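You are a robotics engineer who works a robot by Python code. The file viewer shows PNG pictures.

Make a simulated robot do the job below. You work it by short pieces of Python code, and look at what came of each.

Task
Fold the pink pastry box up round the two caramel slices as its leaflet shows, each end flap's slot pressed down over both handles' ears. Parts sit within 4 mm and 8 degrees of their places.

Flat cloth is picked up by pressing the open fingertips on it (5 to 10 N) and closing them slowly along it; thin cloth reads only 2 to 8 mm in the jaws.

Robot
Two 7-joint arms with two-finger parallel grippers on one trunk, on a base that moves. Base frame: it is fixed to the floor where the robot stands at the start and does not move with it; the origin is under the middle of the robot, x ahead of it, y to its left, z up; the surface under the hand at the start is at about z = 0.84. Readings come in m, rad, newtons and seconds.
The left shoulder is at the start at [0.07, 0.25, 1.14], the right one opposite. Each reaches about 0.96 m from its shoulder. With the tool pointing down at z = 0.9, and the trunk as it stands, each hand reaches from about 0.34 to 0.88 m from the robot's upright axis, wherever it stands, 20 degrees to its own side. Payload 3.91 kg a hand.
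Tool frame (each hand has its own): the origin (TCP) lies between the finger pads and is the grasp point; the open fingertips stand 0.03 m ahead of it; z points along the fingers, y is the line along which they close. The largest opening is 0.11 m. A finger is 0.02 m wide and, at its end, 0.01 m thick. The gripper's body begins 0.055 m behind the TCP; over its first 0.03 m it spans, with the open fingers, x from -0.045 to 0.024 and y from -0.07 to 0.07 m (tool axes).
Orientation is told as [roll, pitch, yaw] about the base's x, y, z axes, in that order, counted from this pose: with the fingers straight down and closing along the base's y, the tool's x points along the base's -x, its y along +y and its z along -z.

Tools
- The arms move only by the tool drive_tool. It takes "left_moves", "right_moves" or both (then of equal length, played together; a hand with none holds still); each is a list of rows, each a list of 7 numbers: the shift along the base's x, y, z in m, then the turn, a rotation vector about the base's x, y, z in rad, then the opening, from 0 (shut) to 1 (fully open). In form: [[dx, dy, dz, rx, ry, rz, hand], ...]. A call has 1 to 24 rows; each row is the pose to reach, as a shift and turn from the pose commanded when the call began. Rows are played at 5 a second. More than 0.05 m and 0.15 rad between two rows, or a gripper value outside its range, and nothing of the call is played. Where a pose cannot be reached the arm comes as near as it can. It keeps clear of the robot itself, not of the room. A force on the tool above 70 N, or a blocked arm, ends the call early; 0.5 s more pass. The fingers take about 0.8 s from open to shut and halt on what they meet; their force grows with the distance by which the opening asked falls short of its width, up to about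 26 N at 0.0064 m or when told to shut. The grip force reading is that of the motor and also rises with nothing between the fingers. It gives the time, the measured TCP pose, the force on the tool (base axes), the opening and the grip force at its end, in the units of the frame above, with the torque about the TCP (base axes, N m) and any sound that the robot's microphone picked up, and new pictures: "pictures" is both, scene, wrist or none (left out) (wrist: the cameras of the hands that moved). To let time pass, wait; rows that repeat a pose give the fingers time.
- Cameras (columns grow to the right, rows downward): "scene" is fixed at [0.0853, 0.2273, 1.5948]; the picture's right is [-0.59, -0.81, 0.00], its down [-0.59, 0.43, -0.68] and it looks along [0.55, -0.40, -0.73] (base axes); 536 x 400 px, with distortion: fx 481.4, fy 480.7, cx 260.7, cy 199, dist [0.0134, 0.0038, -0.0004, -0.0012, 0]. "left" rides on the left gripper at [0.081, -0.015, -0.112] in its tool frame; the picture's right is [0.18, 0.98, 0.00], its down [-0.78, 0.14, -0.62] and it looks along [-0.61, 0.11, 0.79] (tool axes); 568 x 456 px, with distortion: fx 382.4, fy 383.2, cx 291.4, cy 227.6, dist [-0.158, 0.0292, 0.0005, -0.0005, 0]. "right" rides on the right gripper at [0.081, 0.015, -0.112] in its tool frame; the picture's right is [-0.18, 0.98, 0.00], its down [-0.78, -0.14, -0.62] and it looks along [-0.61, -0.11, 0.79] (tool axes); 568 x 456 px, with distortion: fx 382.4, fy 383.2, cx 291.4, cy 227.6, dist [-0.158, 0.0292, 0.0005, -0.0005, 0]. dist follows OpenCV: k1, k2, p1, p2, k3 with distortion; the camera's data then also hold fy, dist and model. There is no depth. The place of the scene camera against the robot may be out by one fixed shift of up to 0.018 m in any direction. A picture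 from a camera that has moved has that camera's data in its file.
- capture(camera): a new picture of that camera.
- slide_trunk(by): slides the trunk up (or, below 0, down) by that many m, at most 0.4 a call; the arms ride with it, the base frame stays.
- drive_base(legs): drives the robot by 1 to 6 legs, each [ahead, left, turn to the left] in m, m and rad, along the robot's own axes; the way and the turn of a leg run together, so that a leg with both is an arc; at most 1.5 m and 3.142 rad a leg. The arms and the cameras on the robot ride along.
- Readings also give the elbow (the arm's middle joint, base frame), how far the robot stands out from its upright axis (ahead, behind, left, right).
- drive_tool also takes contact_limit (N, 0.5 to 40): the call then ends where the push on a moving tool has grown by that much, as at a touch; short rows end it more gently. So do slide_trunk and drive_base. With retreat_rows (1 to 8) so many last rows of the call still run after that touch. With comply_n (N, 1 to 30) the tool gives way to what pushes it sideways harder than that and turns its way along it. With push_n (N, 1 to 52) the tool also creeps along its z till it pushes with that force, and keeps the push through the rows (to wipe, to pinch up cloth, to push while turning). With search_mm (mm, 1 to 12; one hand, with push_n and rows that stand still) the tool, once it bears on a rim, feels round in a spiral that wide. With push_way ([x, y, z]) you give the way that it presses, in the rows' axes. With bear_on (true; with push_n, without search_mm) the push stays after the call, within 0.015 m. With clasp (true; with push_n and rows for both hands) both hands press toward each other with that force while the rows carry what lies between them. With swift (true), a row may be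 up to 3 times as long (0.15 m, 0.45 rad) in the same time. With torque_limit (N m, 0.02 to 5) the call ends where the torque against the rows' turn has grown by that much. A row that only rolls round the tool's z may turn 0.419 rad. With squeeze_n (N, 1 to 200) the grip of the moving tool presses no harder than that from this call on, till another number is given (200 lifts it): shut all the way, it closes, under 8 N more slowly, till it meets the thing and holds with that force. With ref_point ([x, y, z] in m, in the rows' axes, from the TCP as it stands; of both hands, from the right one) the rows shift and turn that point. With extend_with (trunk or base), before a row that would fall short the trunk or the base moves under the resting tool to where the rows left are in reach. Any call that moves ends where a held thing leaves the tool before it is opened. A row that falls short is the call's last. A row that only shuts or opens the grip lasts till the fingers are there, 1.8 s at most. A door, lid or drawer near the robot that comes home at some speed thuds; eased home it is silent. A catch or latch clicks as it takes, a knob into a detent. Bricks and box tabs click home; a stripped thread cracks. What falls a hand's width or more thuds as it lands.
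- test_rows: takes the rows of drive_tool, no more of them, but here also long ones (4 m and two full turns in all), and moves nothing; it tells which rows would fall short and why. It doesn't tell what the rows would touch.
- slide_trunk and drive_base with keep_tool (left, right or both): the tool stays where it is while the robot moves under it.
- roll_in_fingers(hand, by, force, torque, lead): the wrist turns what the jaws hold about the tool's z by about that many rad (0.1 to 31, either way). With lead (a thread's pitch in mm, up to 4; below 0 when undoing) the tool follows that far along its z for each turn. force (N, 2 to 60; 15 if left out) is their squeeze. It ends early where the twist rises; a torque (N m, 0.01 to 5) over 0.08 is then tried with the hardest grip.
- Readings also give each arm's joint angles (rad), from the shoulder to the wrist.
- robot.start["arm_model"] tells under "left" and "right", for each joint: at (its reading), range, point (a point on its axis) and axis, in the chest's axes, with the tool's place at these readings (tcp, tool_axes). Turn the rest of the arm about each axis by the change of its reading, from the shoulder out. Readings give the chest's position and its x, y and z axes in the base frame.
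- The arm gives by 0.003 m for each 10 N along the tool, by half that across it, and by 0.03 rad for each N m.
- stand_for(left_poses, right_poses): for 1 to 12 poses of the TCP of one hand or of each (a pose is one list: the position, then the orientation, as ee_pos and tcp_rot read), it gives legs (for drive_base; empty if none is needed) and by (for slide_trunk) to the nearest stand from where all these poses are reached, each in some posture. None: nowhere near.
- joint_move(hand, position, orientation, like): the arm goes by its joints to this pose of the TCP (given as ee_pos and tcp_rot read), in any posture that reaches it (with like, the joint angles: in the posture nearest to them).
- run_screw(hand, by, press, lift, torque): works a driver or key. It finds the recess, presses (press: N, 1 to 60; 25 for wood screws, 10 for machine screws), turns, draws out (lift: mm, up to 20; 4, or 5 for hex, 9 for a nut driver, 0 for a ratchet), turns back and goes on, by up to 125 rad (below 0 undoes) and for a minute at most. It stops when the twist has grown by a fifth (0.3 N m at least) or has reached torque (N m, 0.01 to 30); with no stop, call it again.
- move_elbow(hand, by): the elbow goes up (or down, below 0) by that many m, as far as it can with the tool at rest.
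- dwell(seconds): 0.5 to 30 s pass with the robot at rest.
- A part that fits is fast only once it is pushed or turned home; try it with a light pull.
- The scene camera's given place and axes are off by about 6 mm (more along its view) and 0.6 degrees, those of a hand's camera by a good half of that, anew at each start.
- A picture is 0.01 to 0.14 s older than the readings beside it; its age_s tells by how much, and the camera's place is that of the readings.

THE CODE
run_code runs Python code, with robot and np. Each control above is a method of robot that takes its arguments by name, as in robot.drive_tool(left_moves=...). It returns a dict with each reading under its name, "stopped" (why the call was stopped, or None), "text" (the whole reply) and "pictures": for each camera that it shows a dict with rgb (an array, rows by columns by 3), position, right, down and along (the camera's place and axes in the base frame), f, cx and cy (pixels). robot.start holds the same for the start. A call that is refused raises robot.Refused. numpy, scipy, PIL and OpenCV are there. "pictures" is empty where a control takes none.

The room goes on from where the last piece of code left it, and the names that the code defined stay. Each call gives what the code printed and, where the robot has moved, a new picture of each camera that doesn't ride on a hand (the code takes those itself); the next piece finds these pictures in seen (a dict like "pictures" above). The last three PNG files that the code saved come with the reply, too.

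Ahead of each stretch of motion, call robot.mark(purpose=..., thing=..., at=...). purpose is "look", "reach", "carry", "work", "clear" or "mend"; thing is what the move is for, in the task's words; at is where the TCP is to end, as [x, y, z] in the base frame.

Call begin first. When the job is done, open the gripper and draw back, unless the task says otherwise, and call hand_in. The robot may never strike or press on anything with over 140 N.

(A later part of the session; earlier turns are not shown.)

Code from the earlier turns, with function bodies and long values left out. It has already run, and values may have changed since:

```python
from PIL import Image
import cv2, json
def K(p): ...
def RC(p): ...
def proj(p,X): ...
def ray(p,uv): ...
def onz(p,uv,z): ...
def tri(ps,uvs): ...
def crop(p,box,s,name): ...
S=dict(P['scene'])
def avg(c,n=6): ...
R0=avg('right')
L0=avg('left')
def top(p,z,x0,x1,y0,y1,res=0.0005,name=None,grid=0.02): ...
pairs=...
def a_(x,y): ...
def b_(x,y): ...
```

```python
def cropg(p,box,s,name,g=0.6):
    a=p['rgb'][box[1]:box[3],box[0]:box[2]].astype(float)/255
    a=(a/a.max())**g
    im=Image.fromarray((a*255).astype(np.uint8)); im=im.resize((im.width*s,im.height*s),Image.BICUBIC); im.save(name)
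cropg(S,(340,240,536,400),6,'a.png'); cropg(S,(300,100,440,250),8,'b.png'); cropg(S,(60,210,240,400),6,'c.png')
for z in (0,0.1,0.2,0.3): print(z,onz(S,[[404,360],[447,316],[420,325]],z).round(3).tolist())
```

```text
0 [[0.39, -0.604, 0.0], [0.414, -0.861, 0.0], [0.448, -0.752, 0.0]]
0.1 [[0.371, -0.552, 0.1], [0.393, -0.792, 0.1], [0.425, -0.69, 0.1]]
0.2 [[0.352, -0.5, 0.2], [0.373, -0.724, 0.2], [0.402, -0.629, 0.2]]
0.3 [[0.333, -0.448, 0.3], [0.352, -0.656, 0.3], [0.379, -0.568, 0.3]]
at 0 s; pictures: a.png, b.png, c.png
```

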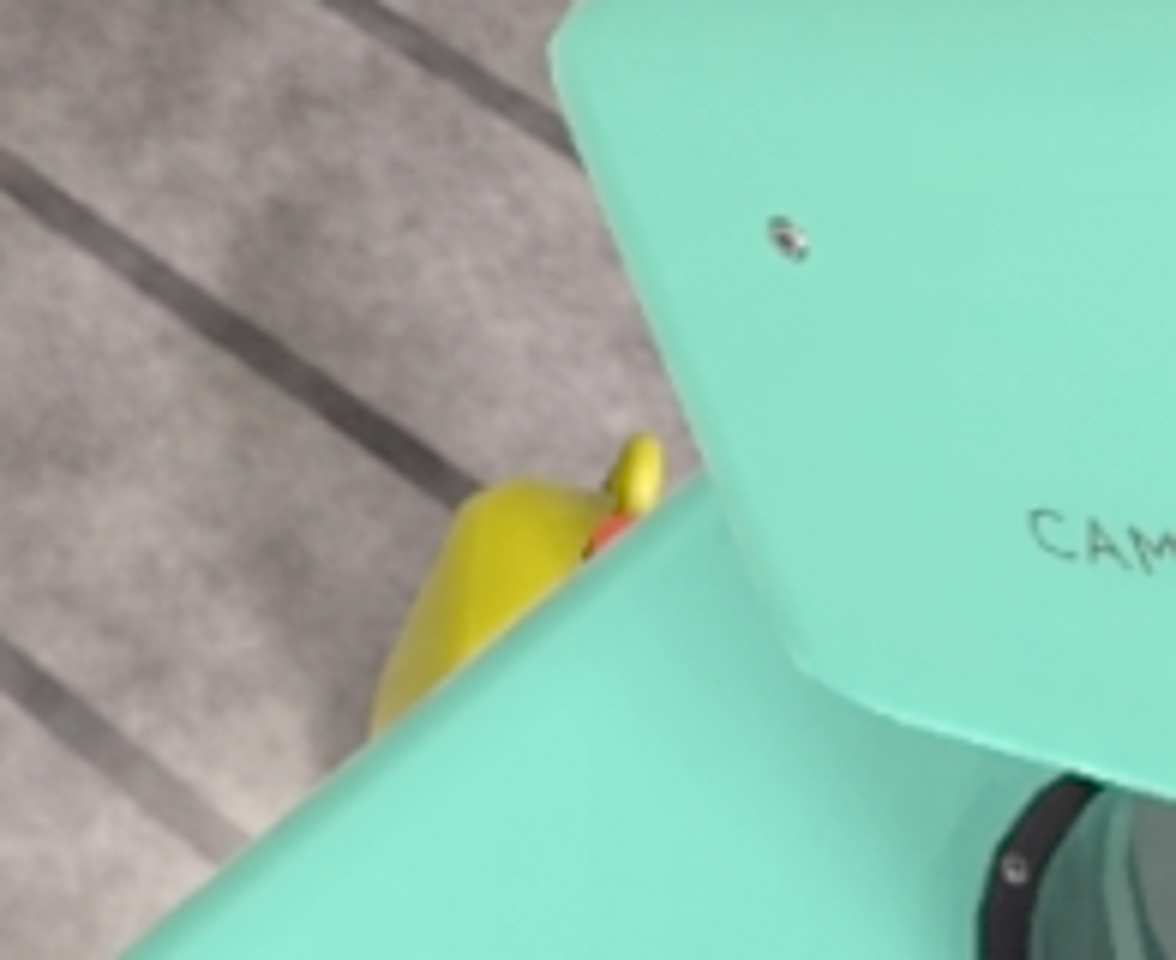

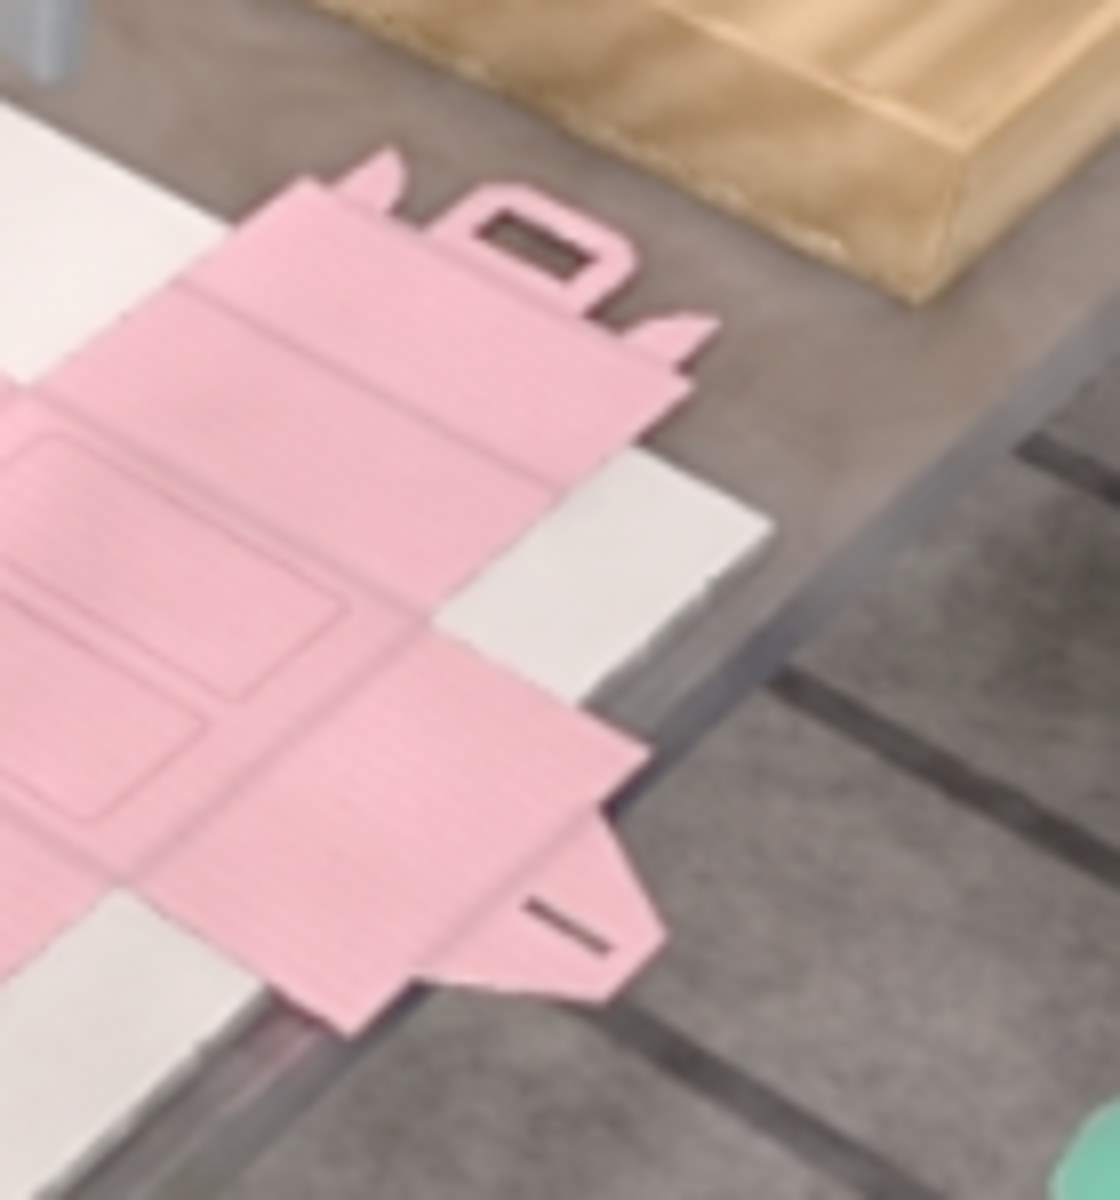

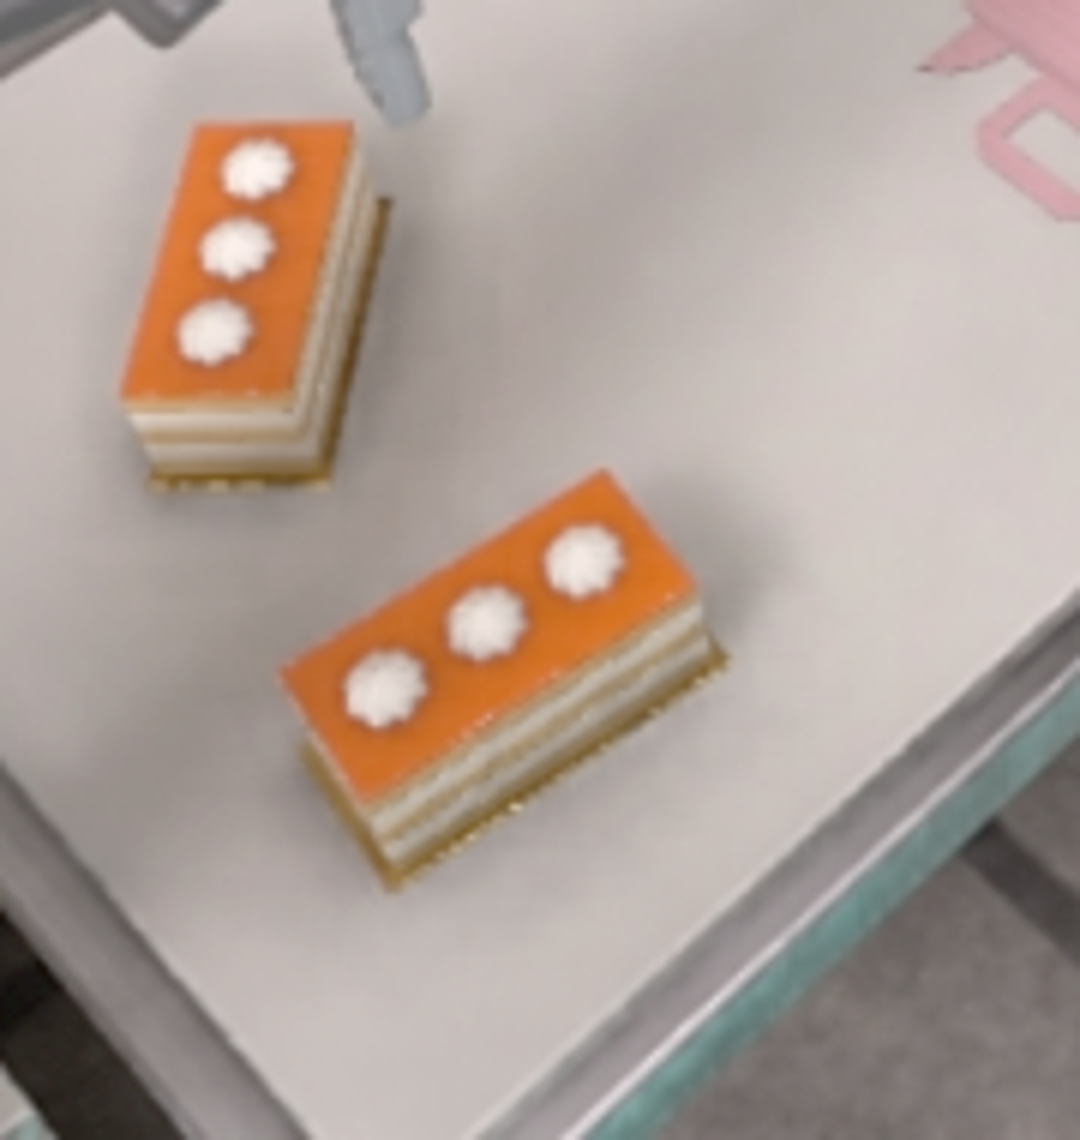

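```python
from scipy.spatial.transform import Rotation as Rot
R_DOWN=np.diag([-1.,1,-1])
def toolR(rpy): return Rot.from_euler('xyz',rpy).as_matrix()@R_DOWN
st=robot.start
def draw(p,pts,box,s,name,g=0.7,lines=()):
    a=p['rgb'][box[1]:box[3],box[0]:box[2]].astype(float)/255
    a=(a/a.max())**g
    im=np.array(Image.fromarray((a*255).astype(np.uint8)).resize(((box[2]-box[0])*s,(box[3]-box[1])*s),Image.BICUBIC))
    f=lambda X:((proj(p,X)+.5-np.array(box[:2]))*s)
    if len(pts):
        for uv in f(pts): cv2.circle(im,tuple(int(round(t)) for t in uv),2,(255,0,0),-1)
    for L in lines:
        L=np.array(L); LL=np.concatenate([np.linspace(L[i],L[i+1],6) for i in range(len(L)-1)])
        cv2.polylines(im,[np.round(f(LL)*16).astype(np.int32)],False,(0,255,255),1,cv2.LINE_AA,4)
    if name: Image.fromarray(im).save(name)
    return im
def fingerlines(pos,R,w):
    out=[]
    for s in (1,-1):
        q=[[-.01,s*w/2,-0.02],[-.01,s*w/2,.03],[.01,s*w/2,.03],[.01,s*w/2,-0.02]]
        out.append(np.array(q)@R.T+pos)
    return out
fl=fingerlines(np.array(st['left_ee_pos']),toolR(st['left_tcp_rot']),0.11); fr=fingerlines(np.array(st['right_ee_pos']),toolR(st['right_tcp_rot']),0.11)
draw(S,[],(0,160,150,290),8,'a.png',lines=fl); draw(S,[],(280,30,390,125),9,'b.png',lines=fr)
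draw(L0,[],(0,80,568,340),2,'c.png',lines=fl);
```

```text
at 0 s; pictures: a.png, b.png, c.png
```

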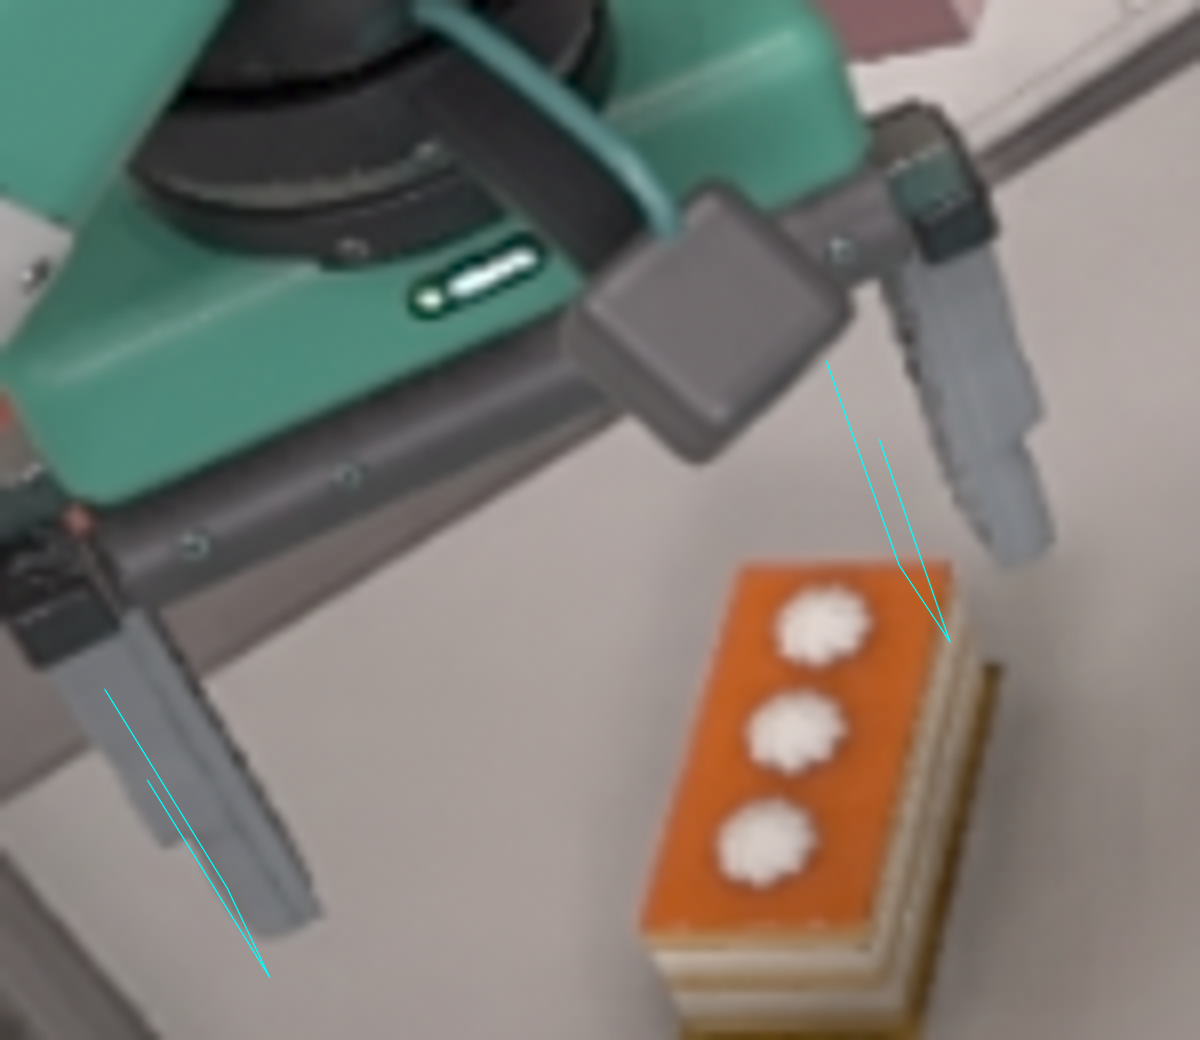

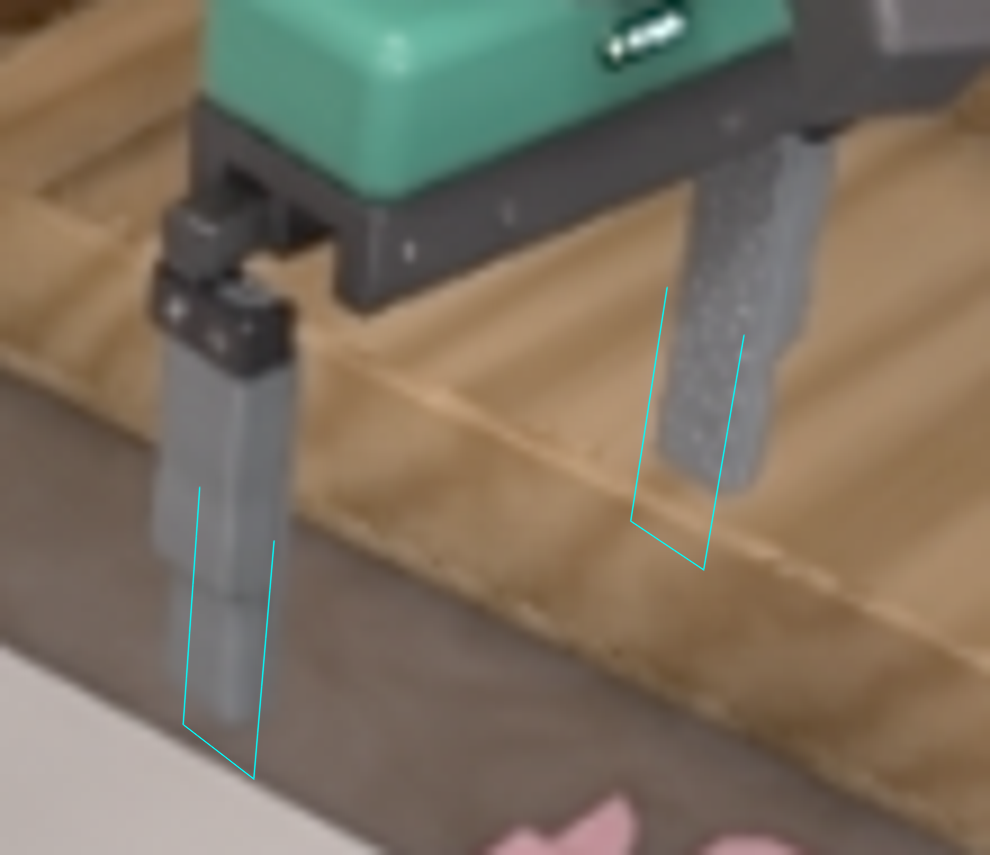

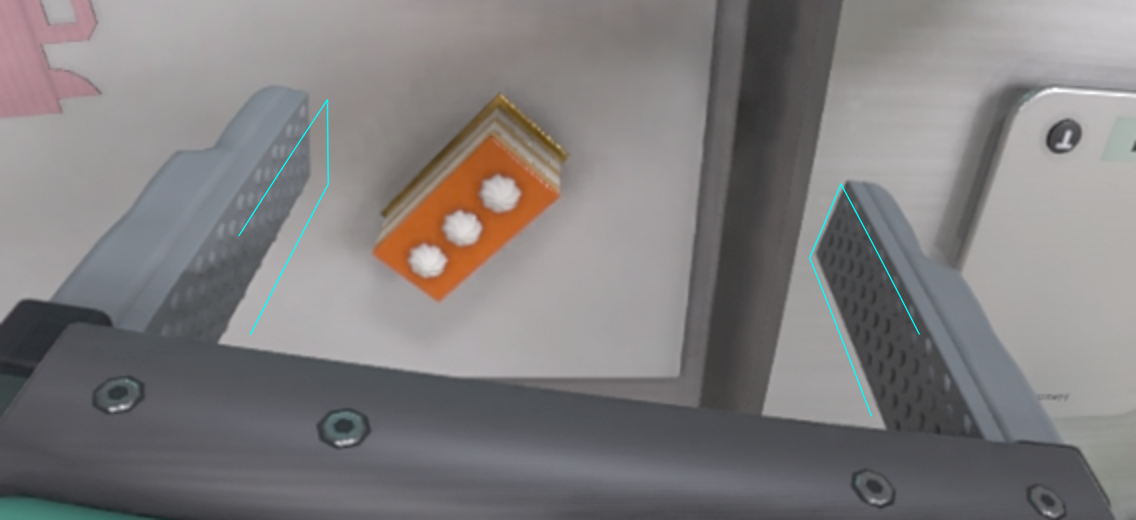

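```python
from scipy.optimize import least_squares
crop(L0,(170,0,330,240),5,'a.png')
def zoom(p,c,r=20,s=10): 
    return np.array(Image.fromarray(p['rgb']).crop((c[0]-r,c[1]-r,c[0]+r,c[1]+r)).resize((2*r*s,2*r*s),Image.BICUBIC))
ims=[zoom(L0,(150,135),25,8),zoom(L0,(420,190),25,8),zoom(R0,(150,200),25,8),zoom(R0,(435,155),25,8)]
Image.fromarray((255*(np.hstack(ims)/255)**0.6).astype(np.uint8)).save('b.png')
```

```text
at 0 s; pictures: a.png, b.png
```

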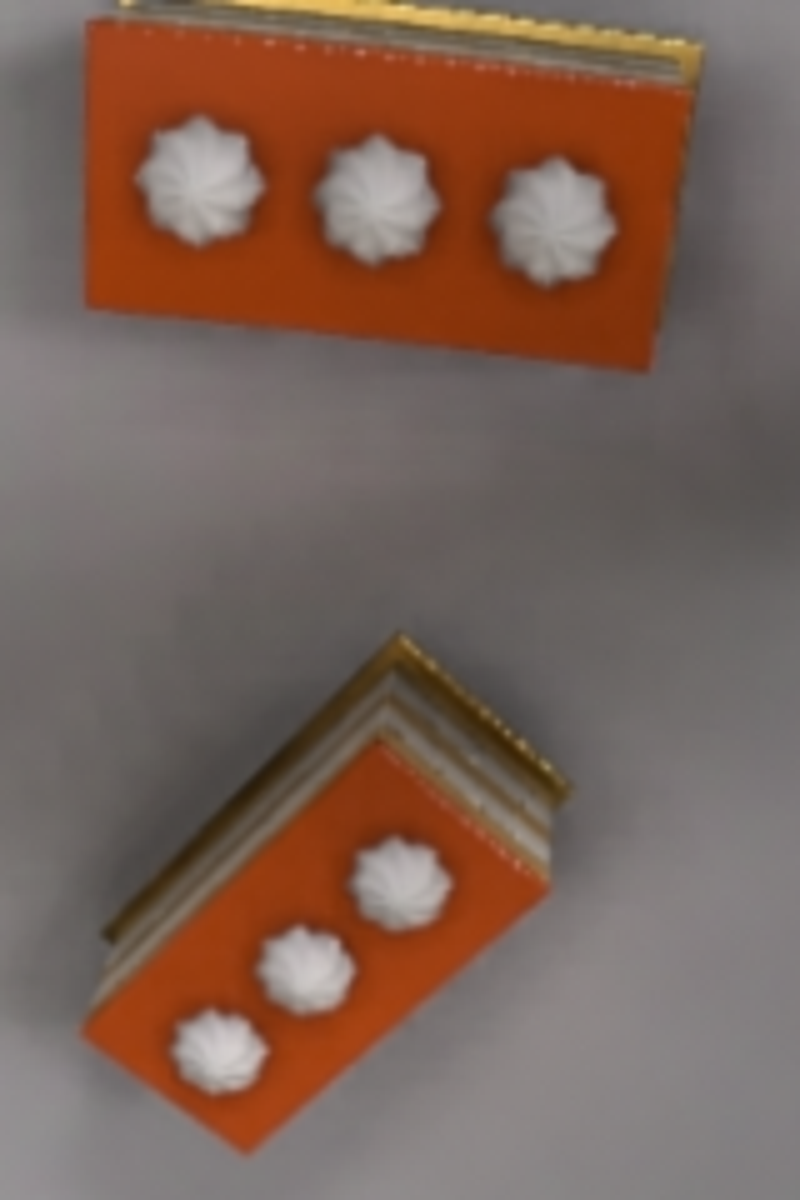

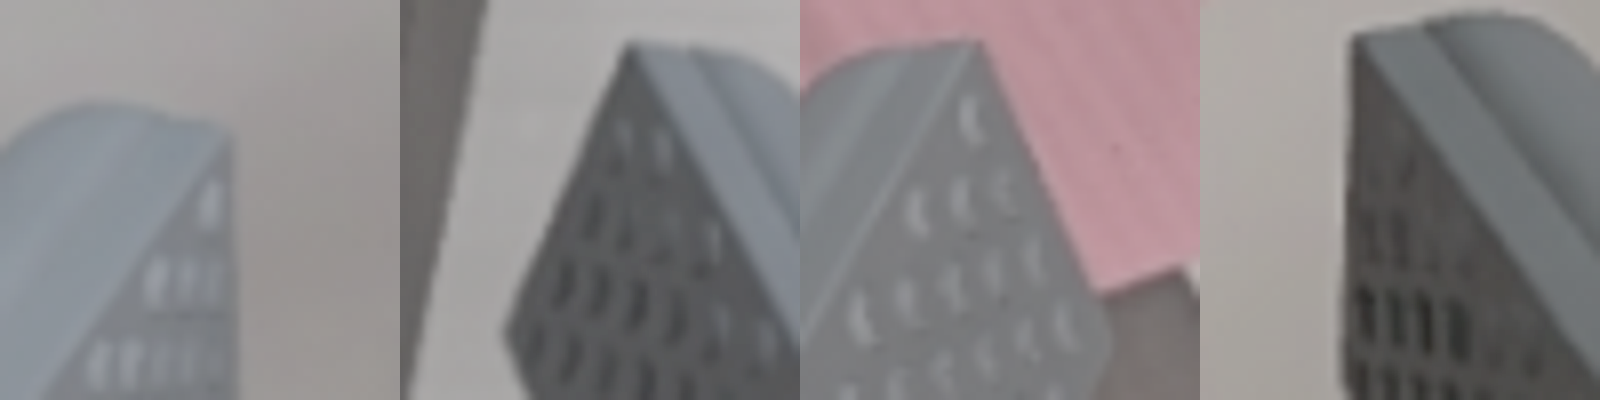

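```python
def state(r):
    return {h:(np.array(r[h+'_ee_pos'],float),toolR(r[h+'_tcp_rot'])) for h in('left','right')}
ST0=state(st)
views={'S':('scene',S),'L0':('left',L0),'R0':('right',R0)}
CORR={c:np.zeros(6) for c in('scene','left','right')}
def fix(p,cam,corr=None):
    c=CORR[cam] if corr is None else corr
    q=dict(p); R=RC(p)
    q['position']=p['position']+c[:3]@R
    R2=Rot.from_rotvec(c[3:]).as_matrix().T@R
    q['right'],q['down'],q['along']=R2
    return q
obs=[]
def ob(n,v,uv,w=1): obs.append((n,v,np.array(uv,float),w))
sc=lambda x,y:np.array([60+x/6,210+y/6])-.5
sb=lambda x,y:np.array([200+x/6,100+y/6])-.5
la=lambda x,y:np.array([170+x/5,y/5])-.5
r2=lambda x,y:np.array([x/2,y/2])-.5
for n,s_,l_ in [('Bnr',(293,404),(378,739)),('Bnl',(121,400),(551,886)),('Bfl',(195,124),(248,1157)),('Bfr',(353,121),(80,1030)),('gBnr',(330,489),(401,631)),('gBnl',(149,488),(574,793)),('gBfr',(391,199),(102,935)),('Anr',(697,585),(88,19)),('Anl',(363,806),(692,90)),('Afl',(280,673),(650,373)),('Afr',(606,468),(86,308)),('gAnl',(393,890),(704,44))]:
    ob(n,'S',sc(*s_)); ob(n,'L0',la(*l_))
for k,(a,b) in pairs.items(): ob(k,'S',np.array(a)-.5); ob(k,'R0',np.array(b)-.5)
for k,(a,b) in {'eartip':(a_(358,888),b_(514,790)),'lid_l_far':(a_(219,957),None),'h1':(a_(203,339),b_(460,137)),'h2':(a_(312,699),b_(520,558)),'h3':(a_(343,636),b_(568,478)),'h4':(a_(266,392),b_(534,200)),'hb':(a_(145,714),b_(296,630))}.items():
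    ob(k,'L0',a)
    if b is not None: ob(k,'R0',b)
ob('eartip','S',sb(76,730)); ob('h1','S',sb(258,880));ob('h4','S',sb(220,880));ob('h3','S',sb(140,812));ob('h2','S',sb(137,785))
ob('eartipN','S',sb(337,928)); ob('eartipN','L0',a_(118,119))
ob('rear','S',sb(1141,240)); ob('rear','R0',np.array([60+90/7,100+277/7])-.5)
ob('boardc','S',sb(1182,396)); ob('boardc','R0',r2(175,143))
ob('boardf','S',r2(535,189)); ob('boardf','R0',r2(482,615))
ob('flapFl','S',sb(268,258)); ob('flapFl','R0',r2(661,471)); ob('flapFr','S',sb(322,224)); ob('flapFr','R0',r2(625,480))
# fingertip corners: (hand, view, sx, sy, uv)
fing=[('left','L0',1,-1,(125+230/8-.5,110+127/8-.5)),('left','L0',1,1,(395+228/8-.5,165+40/8-.5)),('left','L0',-1,1,(395+103/8-.5,165+335/8-.5)),
('right','R0',1,-1,(125+180/8-.5,175+38/8-.5)),('right','R0',-1,-1,(125+312/8-.5,175+335/8-.5)),('right','R0',1,1,(410+152/8-.5,130+36/8-.5)),('right','R0',-1,1,(410+143/8-.5,130+375/8-.5)),
('left','S',1,1,(322/8-.5,160+915/8-.5)),('left','S',1,-1,(1003/8-.5,160+565/8-.5)),('right','S',-1,-1,(280+658/9-.5,30+457/9-.5)),('right','S',1,-1,(280+725/9-.5,30+497/9-.5))]
VST={'S':ST0,'L0':ST0,'R0':ST0}
def BA(verbose=True,extra=None):
    names=sorted(set(o[0] for o in obs)); 
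    X0=[]
    for n in names:
        oo=[o for o in obs if o[0]==n]
        X0.append(tri([fix(views[o[1]][1],views[o[1]][0]) for o in oo],[o[2] for o in oo])[0])
    cams=['scene','left','right']
    x0=np.r_[np.concatenate([CORR[c] for c in cams]),[.03,.055,.01],np.ravel(X0)]
    idx={n:i for i,n in enumerate(names)}
    byv={v:[o for o in obs if o[1]==v] for v in views}
    def res(x):
        C={c:x[6*i:6*i+6] for i,c in enumerate(cams)}; f=x[18:21]; X=x[21:].reshape(-1,3)
        Q={v:fix(views[v][1],views[v][0],C[views[v][0]]) for v in views}
        r=[]
        for v,oo in byv.items():
            if oo: r.append(((proj(Q[v],X[[idx[o[0]] for o in oo]])-np.array([o[2] for o in oo]))*np.array([o[3] for o in oo])[:,None]).ravel()/0.4)
        for h,v,sx,sy,uv in fing:
            pos,R=VST[v][h]; r.append((proj(Q[v],pos+R@np.array([sx*f[2],sy*f[1],f[0]]))[0]-uv)/0.8)
        r+= [C['scene'][:3]/0.012,C['scene'][3:]/0.007]+[C[c][:3]/0.0025 for c in cams[1:]]+[C[c][3:]/0.004 for c in cams[1:]]
        r.append((f-[.03,.055,.01])/[.003,.001,.001])
        if extra: r.append(extra(X,idx))
        return np.concatenate(r)
    s=least_squares(res,x0,x_scale=0.01,loss='soft_l1')
    for i,c in enumerate(cams): CORR[c]=s.x[6*i:6*i+6]
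    X=dict(zip(names,s.x[21:].reshape(-1,3)))
    if verbose:
        print('rms',np.sqrt(np.mean(s.fun**2)),'finger',s.x[18:21].round(4))
        for c in cams: print(c,CORR[c].round(4))
        for n in names: print(n,X[n].round(4))
    return X
X=BA()
```

```text
rms 0.5190585853333051 finger [0.0268 0.0565 0.0095]
scene [-0.0072  0.0093 -0.0073 -0.0006  0.0012  0.0098]
left [ 0.0011  0.0022  0.0016 -0.0026  0.0006 -0.0024]
right [ 0.001   0.0007  0.0075  0.0028  0.0053 -0.0027]
Afl [0.5391 0.2143 0.8978]
Afr [0.5439 0.1136 0.898 ]
Anl [0.4904 0.2123 0.898 ]
Anr [0.495  0.1117 0.8995]
Bfl [0.7288 0.1568 0.9015]
Bfr [0.6957 0.1184 0.9068]
Bnl [0.6478 0.2144 0.8975]
Bnr [0.6267 0.1743 0.8849]
bc_far_left [ 0.6903 -0.2113  0.8562]
bc_far_right [ 0.7162 -0.3441  0.8535]
bc_near_left [ 0.5492 -0.2383  0.854 ]
bc_near_right [ 0.5736 -0.3695  0.8548]
boardc [ 0.5441 -0.4763  0.8517]
boardf [ 0.9305 -0.4019  0.8601]
eartip [ 0.6495 -0.0529  0.8554]
eartipN [ 0.5305 -0.0743  0.855 ]
farwall_l [ 0.7624 -0.1997  0.8551]
farwall_r [ 0.7859 -0.3301  0.8553]
flapFl [ 0.8139 -0.2459  0.8538]
flapFr [ 0.8119 -0.2708  0.8604]
gAnl [0.4872 0.2151 0.8582]
gBfr [0.7048 0.1127 0.8551]
gBnl [0.6473 0.2184 0.8554]
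gBnr [0.6158 0.175  0.854 ]
h1 [ 0.5616 -0.0657  0.8545]
h2 [ 0.6165 -0.0551  0.8564]
h3 [ 0.6063 -0.0488  0.8556]
h4 [ 0.569  -0.0559  0.8553]
hb [ 0.6228 -0.086   0.8557]
lid_l_far [ 0.665  -0.0813  0.8552]
lid_r_near [ 0.5978 -0.4998  0.855 ]
rear [ 0.6142 -0.5297  0.8544]
at 0 s; pictures: none, as the robot has not moved
```

```python
from scipy.spatial.transform import Slerp
LAST=dict(st); 
OPEN={'left':1.0,'right':1.0}
def cur(h): return np.array(LAST[h+'_ee_pos'],float),toolR(LAST[h+'_tcp_rot'])
def yawR(deg): return Rot.from_euler('z',deg,degrees=True).as_matrix()@R_DOWN
def rep(r,hs=('left','right')):
    print('t',r.get('time'),'stopped:',r['stopped'])
    for h in hs:
        print(' ',h,'pos',r[h+'_ee_pos'],'rot',np.round(np.degrees(r[h+'_tcp_rot']),1),'F',r[h+'_contact_force'],'T',r[h+'_wrist_torque'],'w',r[h+'_grip_width'],'gf',r[h+'_finger_force'])
    for l in r['text'].split('\n'):
        if any(k in l.lower() for k in('sound','click','thud','heard','short','crack','microphone')): print('  !!',l)
def upd(r):
    LAST.update({k:v for k,v in r.items() if k!='pictures'}); return r
def path(h,wps,n=None,v=0.04,w=0.12,ease=True,start=None):
    # wps: list of (pos,R,open); returns absolute poses along a smooth path
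    p0,R0_=cur(h) if start is None else start[:2]
    W=[(p0,R0_,OPEN[h] if start is None else start[2])]
    for p,R,o in wps:
        W.append((np.array(W[-1][0] if p is None else p,float),W[-1][1] if R is None else R,W[-1][2] if o is None else o))
    d=[max(np.linalg.norm(b[0]-a[0])/v,np.linalg.norm(Rot.from_matrix(b[1]@a[1].T).as_rotvec())/w,abs(b[2]-a[2])/0.3,1e-3) for a,b in zip(W,W[1:])]
    T=np.r_[0,np.cumsum(d)]
    if n is None: n=int(np.ceil(T[-1]))+(2 if ease else 0)
    sp=np.ones(n)
    if ease and n>=3:
        sp[0]=sp[-1]=0.35
        if n>=6: sp[1]=sp[-2]=0.75
    s=np.cumsum(sp)/sp.sum()*T[-1]; s[-1]=T[-1]
    sl=Slerp(T,Rot.from_matrix([x[1] for x in W]))
    Pp=np.array([x[0] for x in W])
    return [(np.array([np.interp(t,T,Pp[:,k]) for k in range(3)]),sl(min(t,T[-1])).as_matrix(),float(np.interp(t,T,[x[2] for x in W]))) for t in s]
def rows(h,poses,ref=None):
    p0,R0_=cur(h) if ref is None else ref
    return [[*map(float,p-p0),*map(float,Rot.from_matrix(R@R0_.T).as_rotvec()),float(np.clip(o,0,1))] for p,R,o in poses]
CMD={'left':None,'right':None}
def play(left=None,right=None,test=False,usecmd=False,**kw):
    a={}
    n=max(len(x) for x in(left,right) if x)
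    for h,ps in(('left',left),('right',right)):
        if ps:
            ps=ps+[ps[-1]]*(n-len(ps)); a[h+'_moves']=rows(h,ps,CMD[h] if usecmd else None)
    if test:
        print(robot.test_rows(**a)['text']); return
    r=upd(robot.drive_tool(**a,**kw))
    for h,ps in(('left',left),('right',right)):
        if ps:
            OPEN[h]=ps[-1][2]; CMD[h]=ps[-1][:2] if not r['stopped'] else cur(h)
    rep(r,[h for h,ps in(('left',left),('right',right)) if ps])
    return r
def snap(name,c,n=4):
    p=avg(c,n); views[name]=(c,p); VST[name]=state(LAST); return fix(p,c)
def save(p,name,s=2,g=0.8):
    a=(255*(p['rgb']/255.)**g).astype(np.uint8)
    Image.fromarray(a).resize((a.shape[1]*s,a.shape[0]*s),Image.BICUBIC).save(name)
robot.mark(purpose='reach',thing='near caramel slice',at=[0.517,0.163,0.892])
r=play(left=path('left',[([0.517,0.163,0.965],yawR(2.6),1.0)]))
L1=snap('L1','left'); save(L1,'L1.png')
top(L1,0.898,0.46,0.78,0.02,0.30,res=0.0003,name='tL.png');
```

```text
t 2.5 stopped: None
  left pos [0.5159, 0.1633, 0.9663] rot [0.  0.2 2.5] F [-0.1, -0.4, 0.0] T [-0.01, 0.0, -0.03] w 0.11 gf 0.0
at 2 s; pictures: scene, L1.png, tL.png
```

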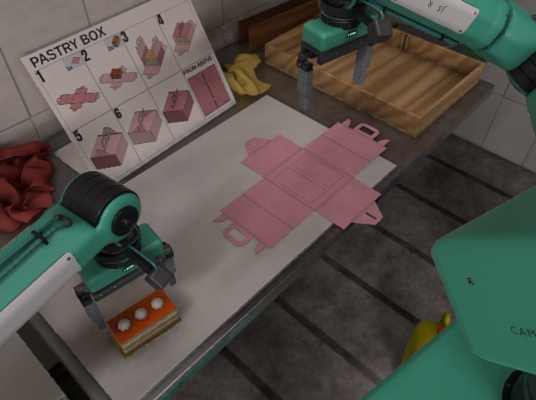

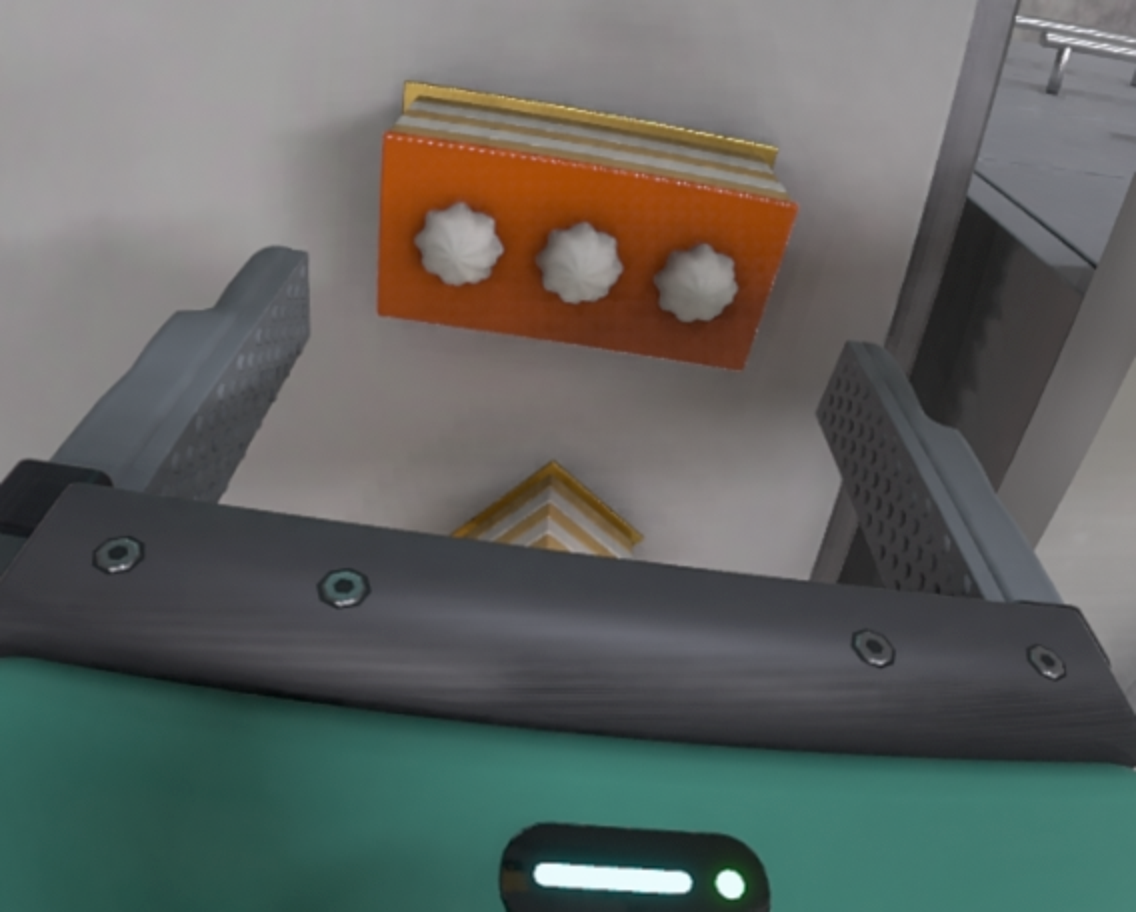

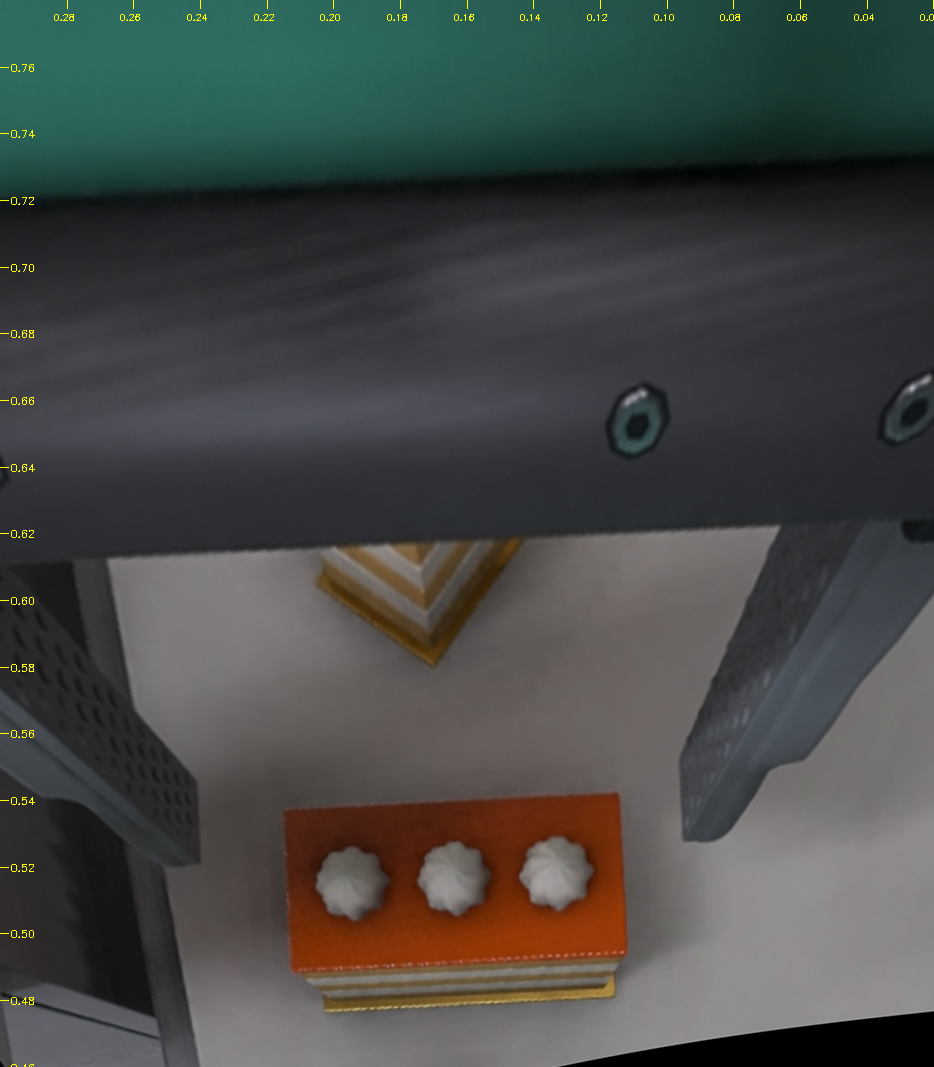

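```python
for n,uv in {'Anr':(385,130),'Anl':(797,204),'Afl':(744,370),'Afr':(378,315),'gAnl':(778,147),'gBnr':(553,461),'gBnl':(644,540)}.items(): ob(n,'L1',r2(*uv))
X=BA(False); print({c:CORR[c].round(4) for c in CORR})
for n in X:
    if n[0] in 'AgB' or n[:2]=='bc': print(n,X[n].round(4))
S1=avg('scene',8)
src=np.float32([[20,58],[190,-3],[236,102],[93,190]]); 
H=cv2.getPerspectiveTransform(src,np.float32([[0,0],[1400,0],[1400,950],[0,950]]))
im=cv2.warpPerspective(S1['rgb'],H,(1400,950),flags=cv2.INTER_CUBIC)
Image.fromarray(np.clip(im*1.6,0,255).astype(np.uint8)).save('leaf.png')
```

```text
{'scene': array([-0.0077,  0.0056, -0.0089, -0.0077,  0.0033,  0.0064]), 'left': array([0.0002, 0.0031, 0.0012, 0.0078, 0.0054, 0.0003]), 'right': array([ 0.001 ,  0.0012,  0.0074,  0.0126,  0.0054, -0.0045])}
Afl [0.5353 0.2151 0.8979]
Afr [0.5406 0.1144 0.8977]
Anl [0.4875 0.2128 0.8961]
Anr [0.4919 0.1119 0.8977]
Bfl [0.7253 0.1575 0.8993]
Bfr [0.6919 0.1192 0.9055]
Bnl [0.6455 0.2151 0.8944]
Bnr [0.6239 0.1749 0.8825]
bc_far_left [ 0.687  -0.2108  0.854 ]
bc_far_right [ 0.7132 -0.3438  0.8507]
bc_near_left [ 0.5457 -0.238   0.8528]
bc_near_right [ 0.5705 -0.3695  0.8529]
gAnl [0.4836 0.2158 0.8555]
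gBfr [0.7005 0.1137 0.8538]
gBnl [0.643  0.2194 0.8547]
gBnr [0.6116 0.1756 0.8542]
at 2 s; pictures: leaf.png
```

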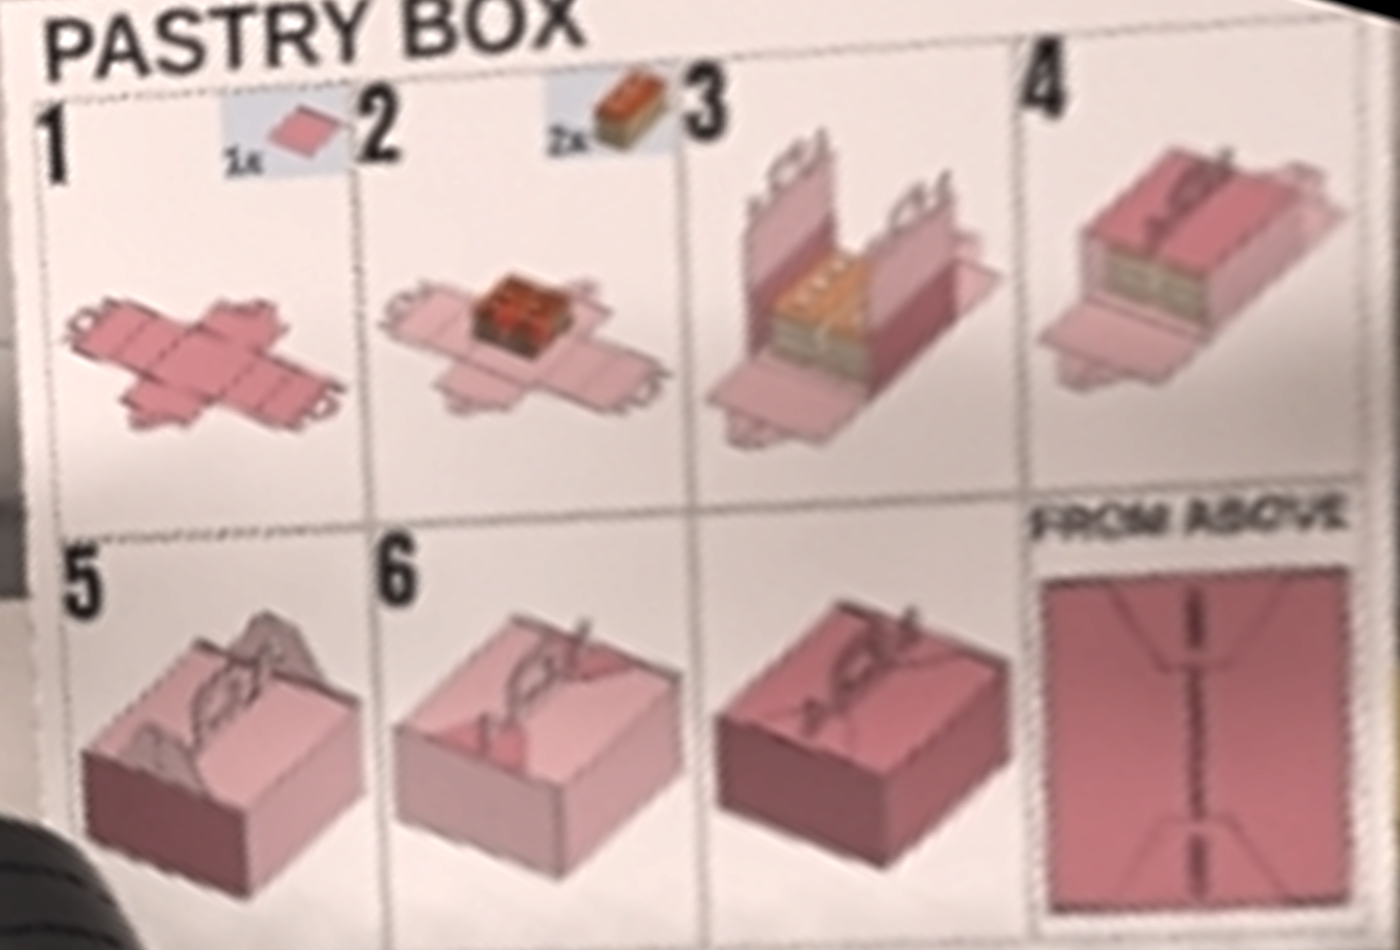

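```python
r=play(left=path('left',[([0.5145,0.1635,0.93],yawR(2.8),1.0),([0.5145,0.1635,0.892],None,1.0)],v=0.025))
p=cur('left')
r=play(left=[(CMD['left'][0],CMD['left'][1],0.8)]*4,usecmd=True,squeeze_n=4)
L2=snap('L2','left'); save(L2,'L2.png')
```

```text
t 4.0 stopped: None
  left pos [0.5141, 0.1642, 0.891] rot [-0.2  0.   2.9] F [0.4, -0.2, -0.7] T [0.03, -0.04, 0.0] w 0.11 gf 0.0
t 5.5 stopped: None
  left pos [0.5151, 0.1629, 0.8906] rot [ 0.1 -0.2  3. ] F [0.3, -1.5, 0.9] T [-0.04, 0.0, -0.03] w 0.0998 gf 5.0
at 6 s; pictures: scene, L2.png
```

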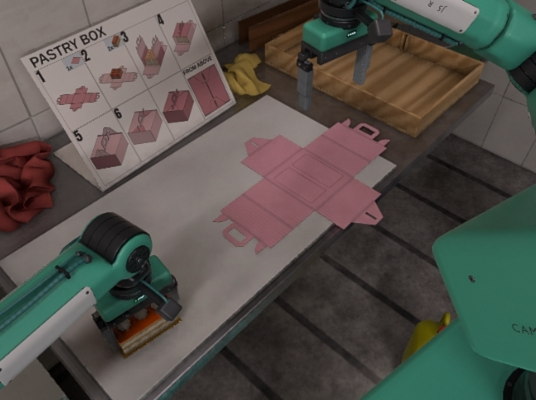

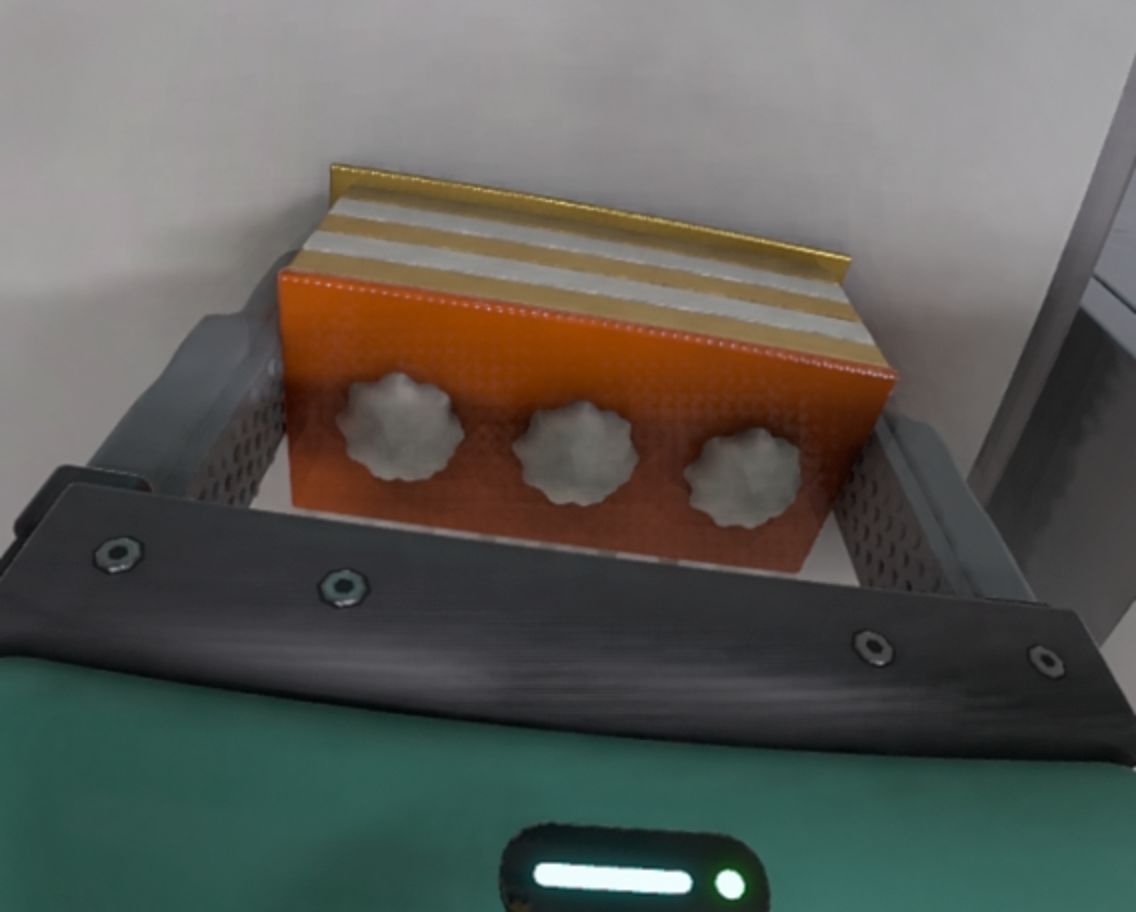

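```python
robot.mark(purpose='carry',thing='first caramel slice',at=[0.638,-0.324,0.893])
pl=path('left',[([0.517,0.155,0.925],None,0.8),([0.53,0.11,0.945],yawR(-10),0.8),([0.61,-0.10,0.945],yawR(-70),0.8)],v=0.035,w=0.11)
pr=path('right',[([0.57,-0.36,1.12],yawR(0),1.0)],n=len(pl))
r=play(left=pl,right=pr)
L3=snap('L3','left'); R3=snap('R3','right')
save(L3,'L3.png'); save(R3,'R3.png')
```

```text
t 9.5 stopped: None
  left pos [0.6105, -0.1, 0.9463] rot [  0.   -0.1 -70. ] F [0.3, -0.2, -1.8] T [0.0, 0.02, 0.02] w 0.0998 gf 5.2
  right pos [0.569, -0.3595, 1.1206] rot [ 0.1  0.1 -0.1] F [-0.6, -0.3, 0.8] T [-0.03, -0.03, 0.01] w 0.1099 gf 0.0
at 10 s; pictures: scene, L3.png, R3.png
```

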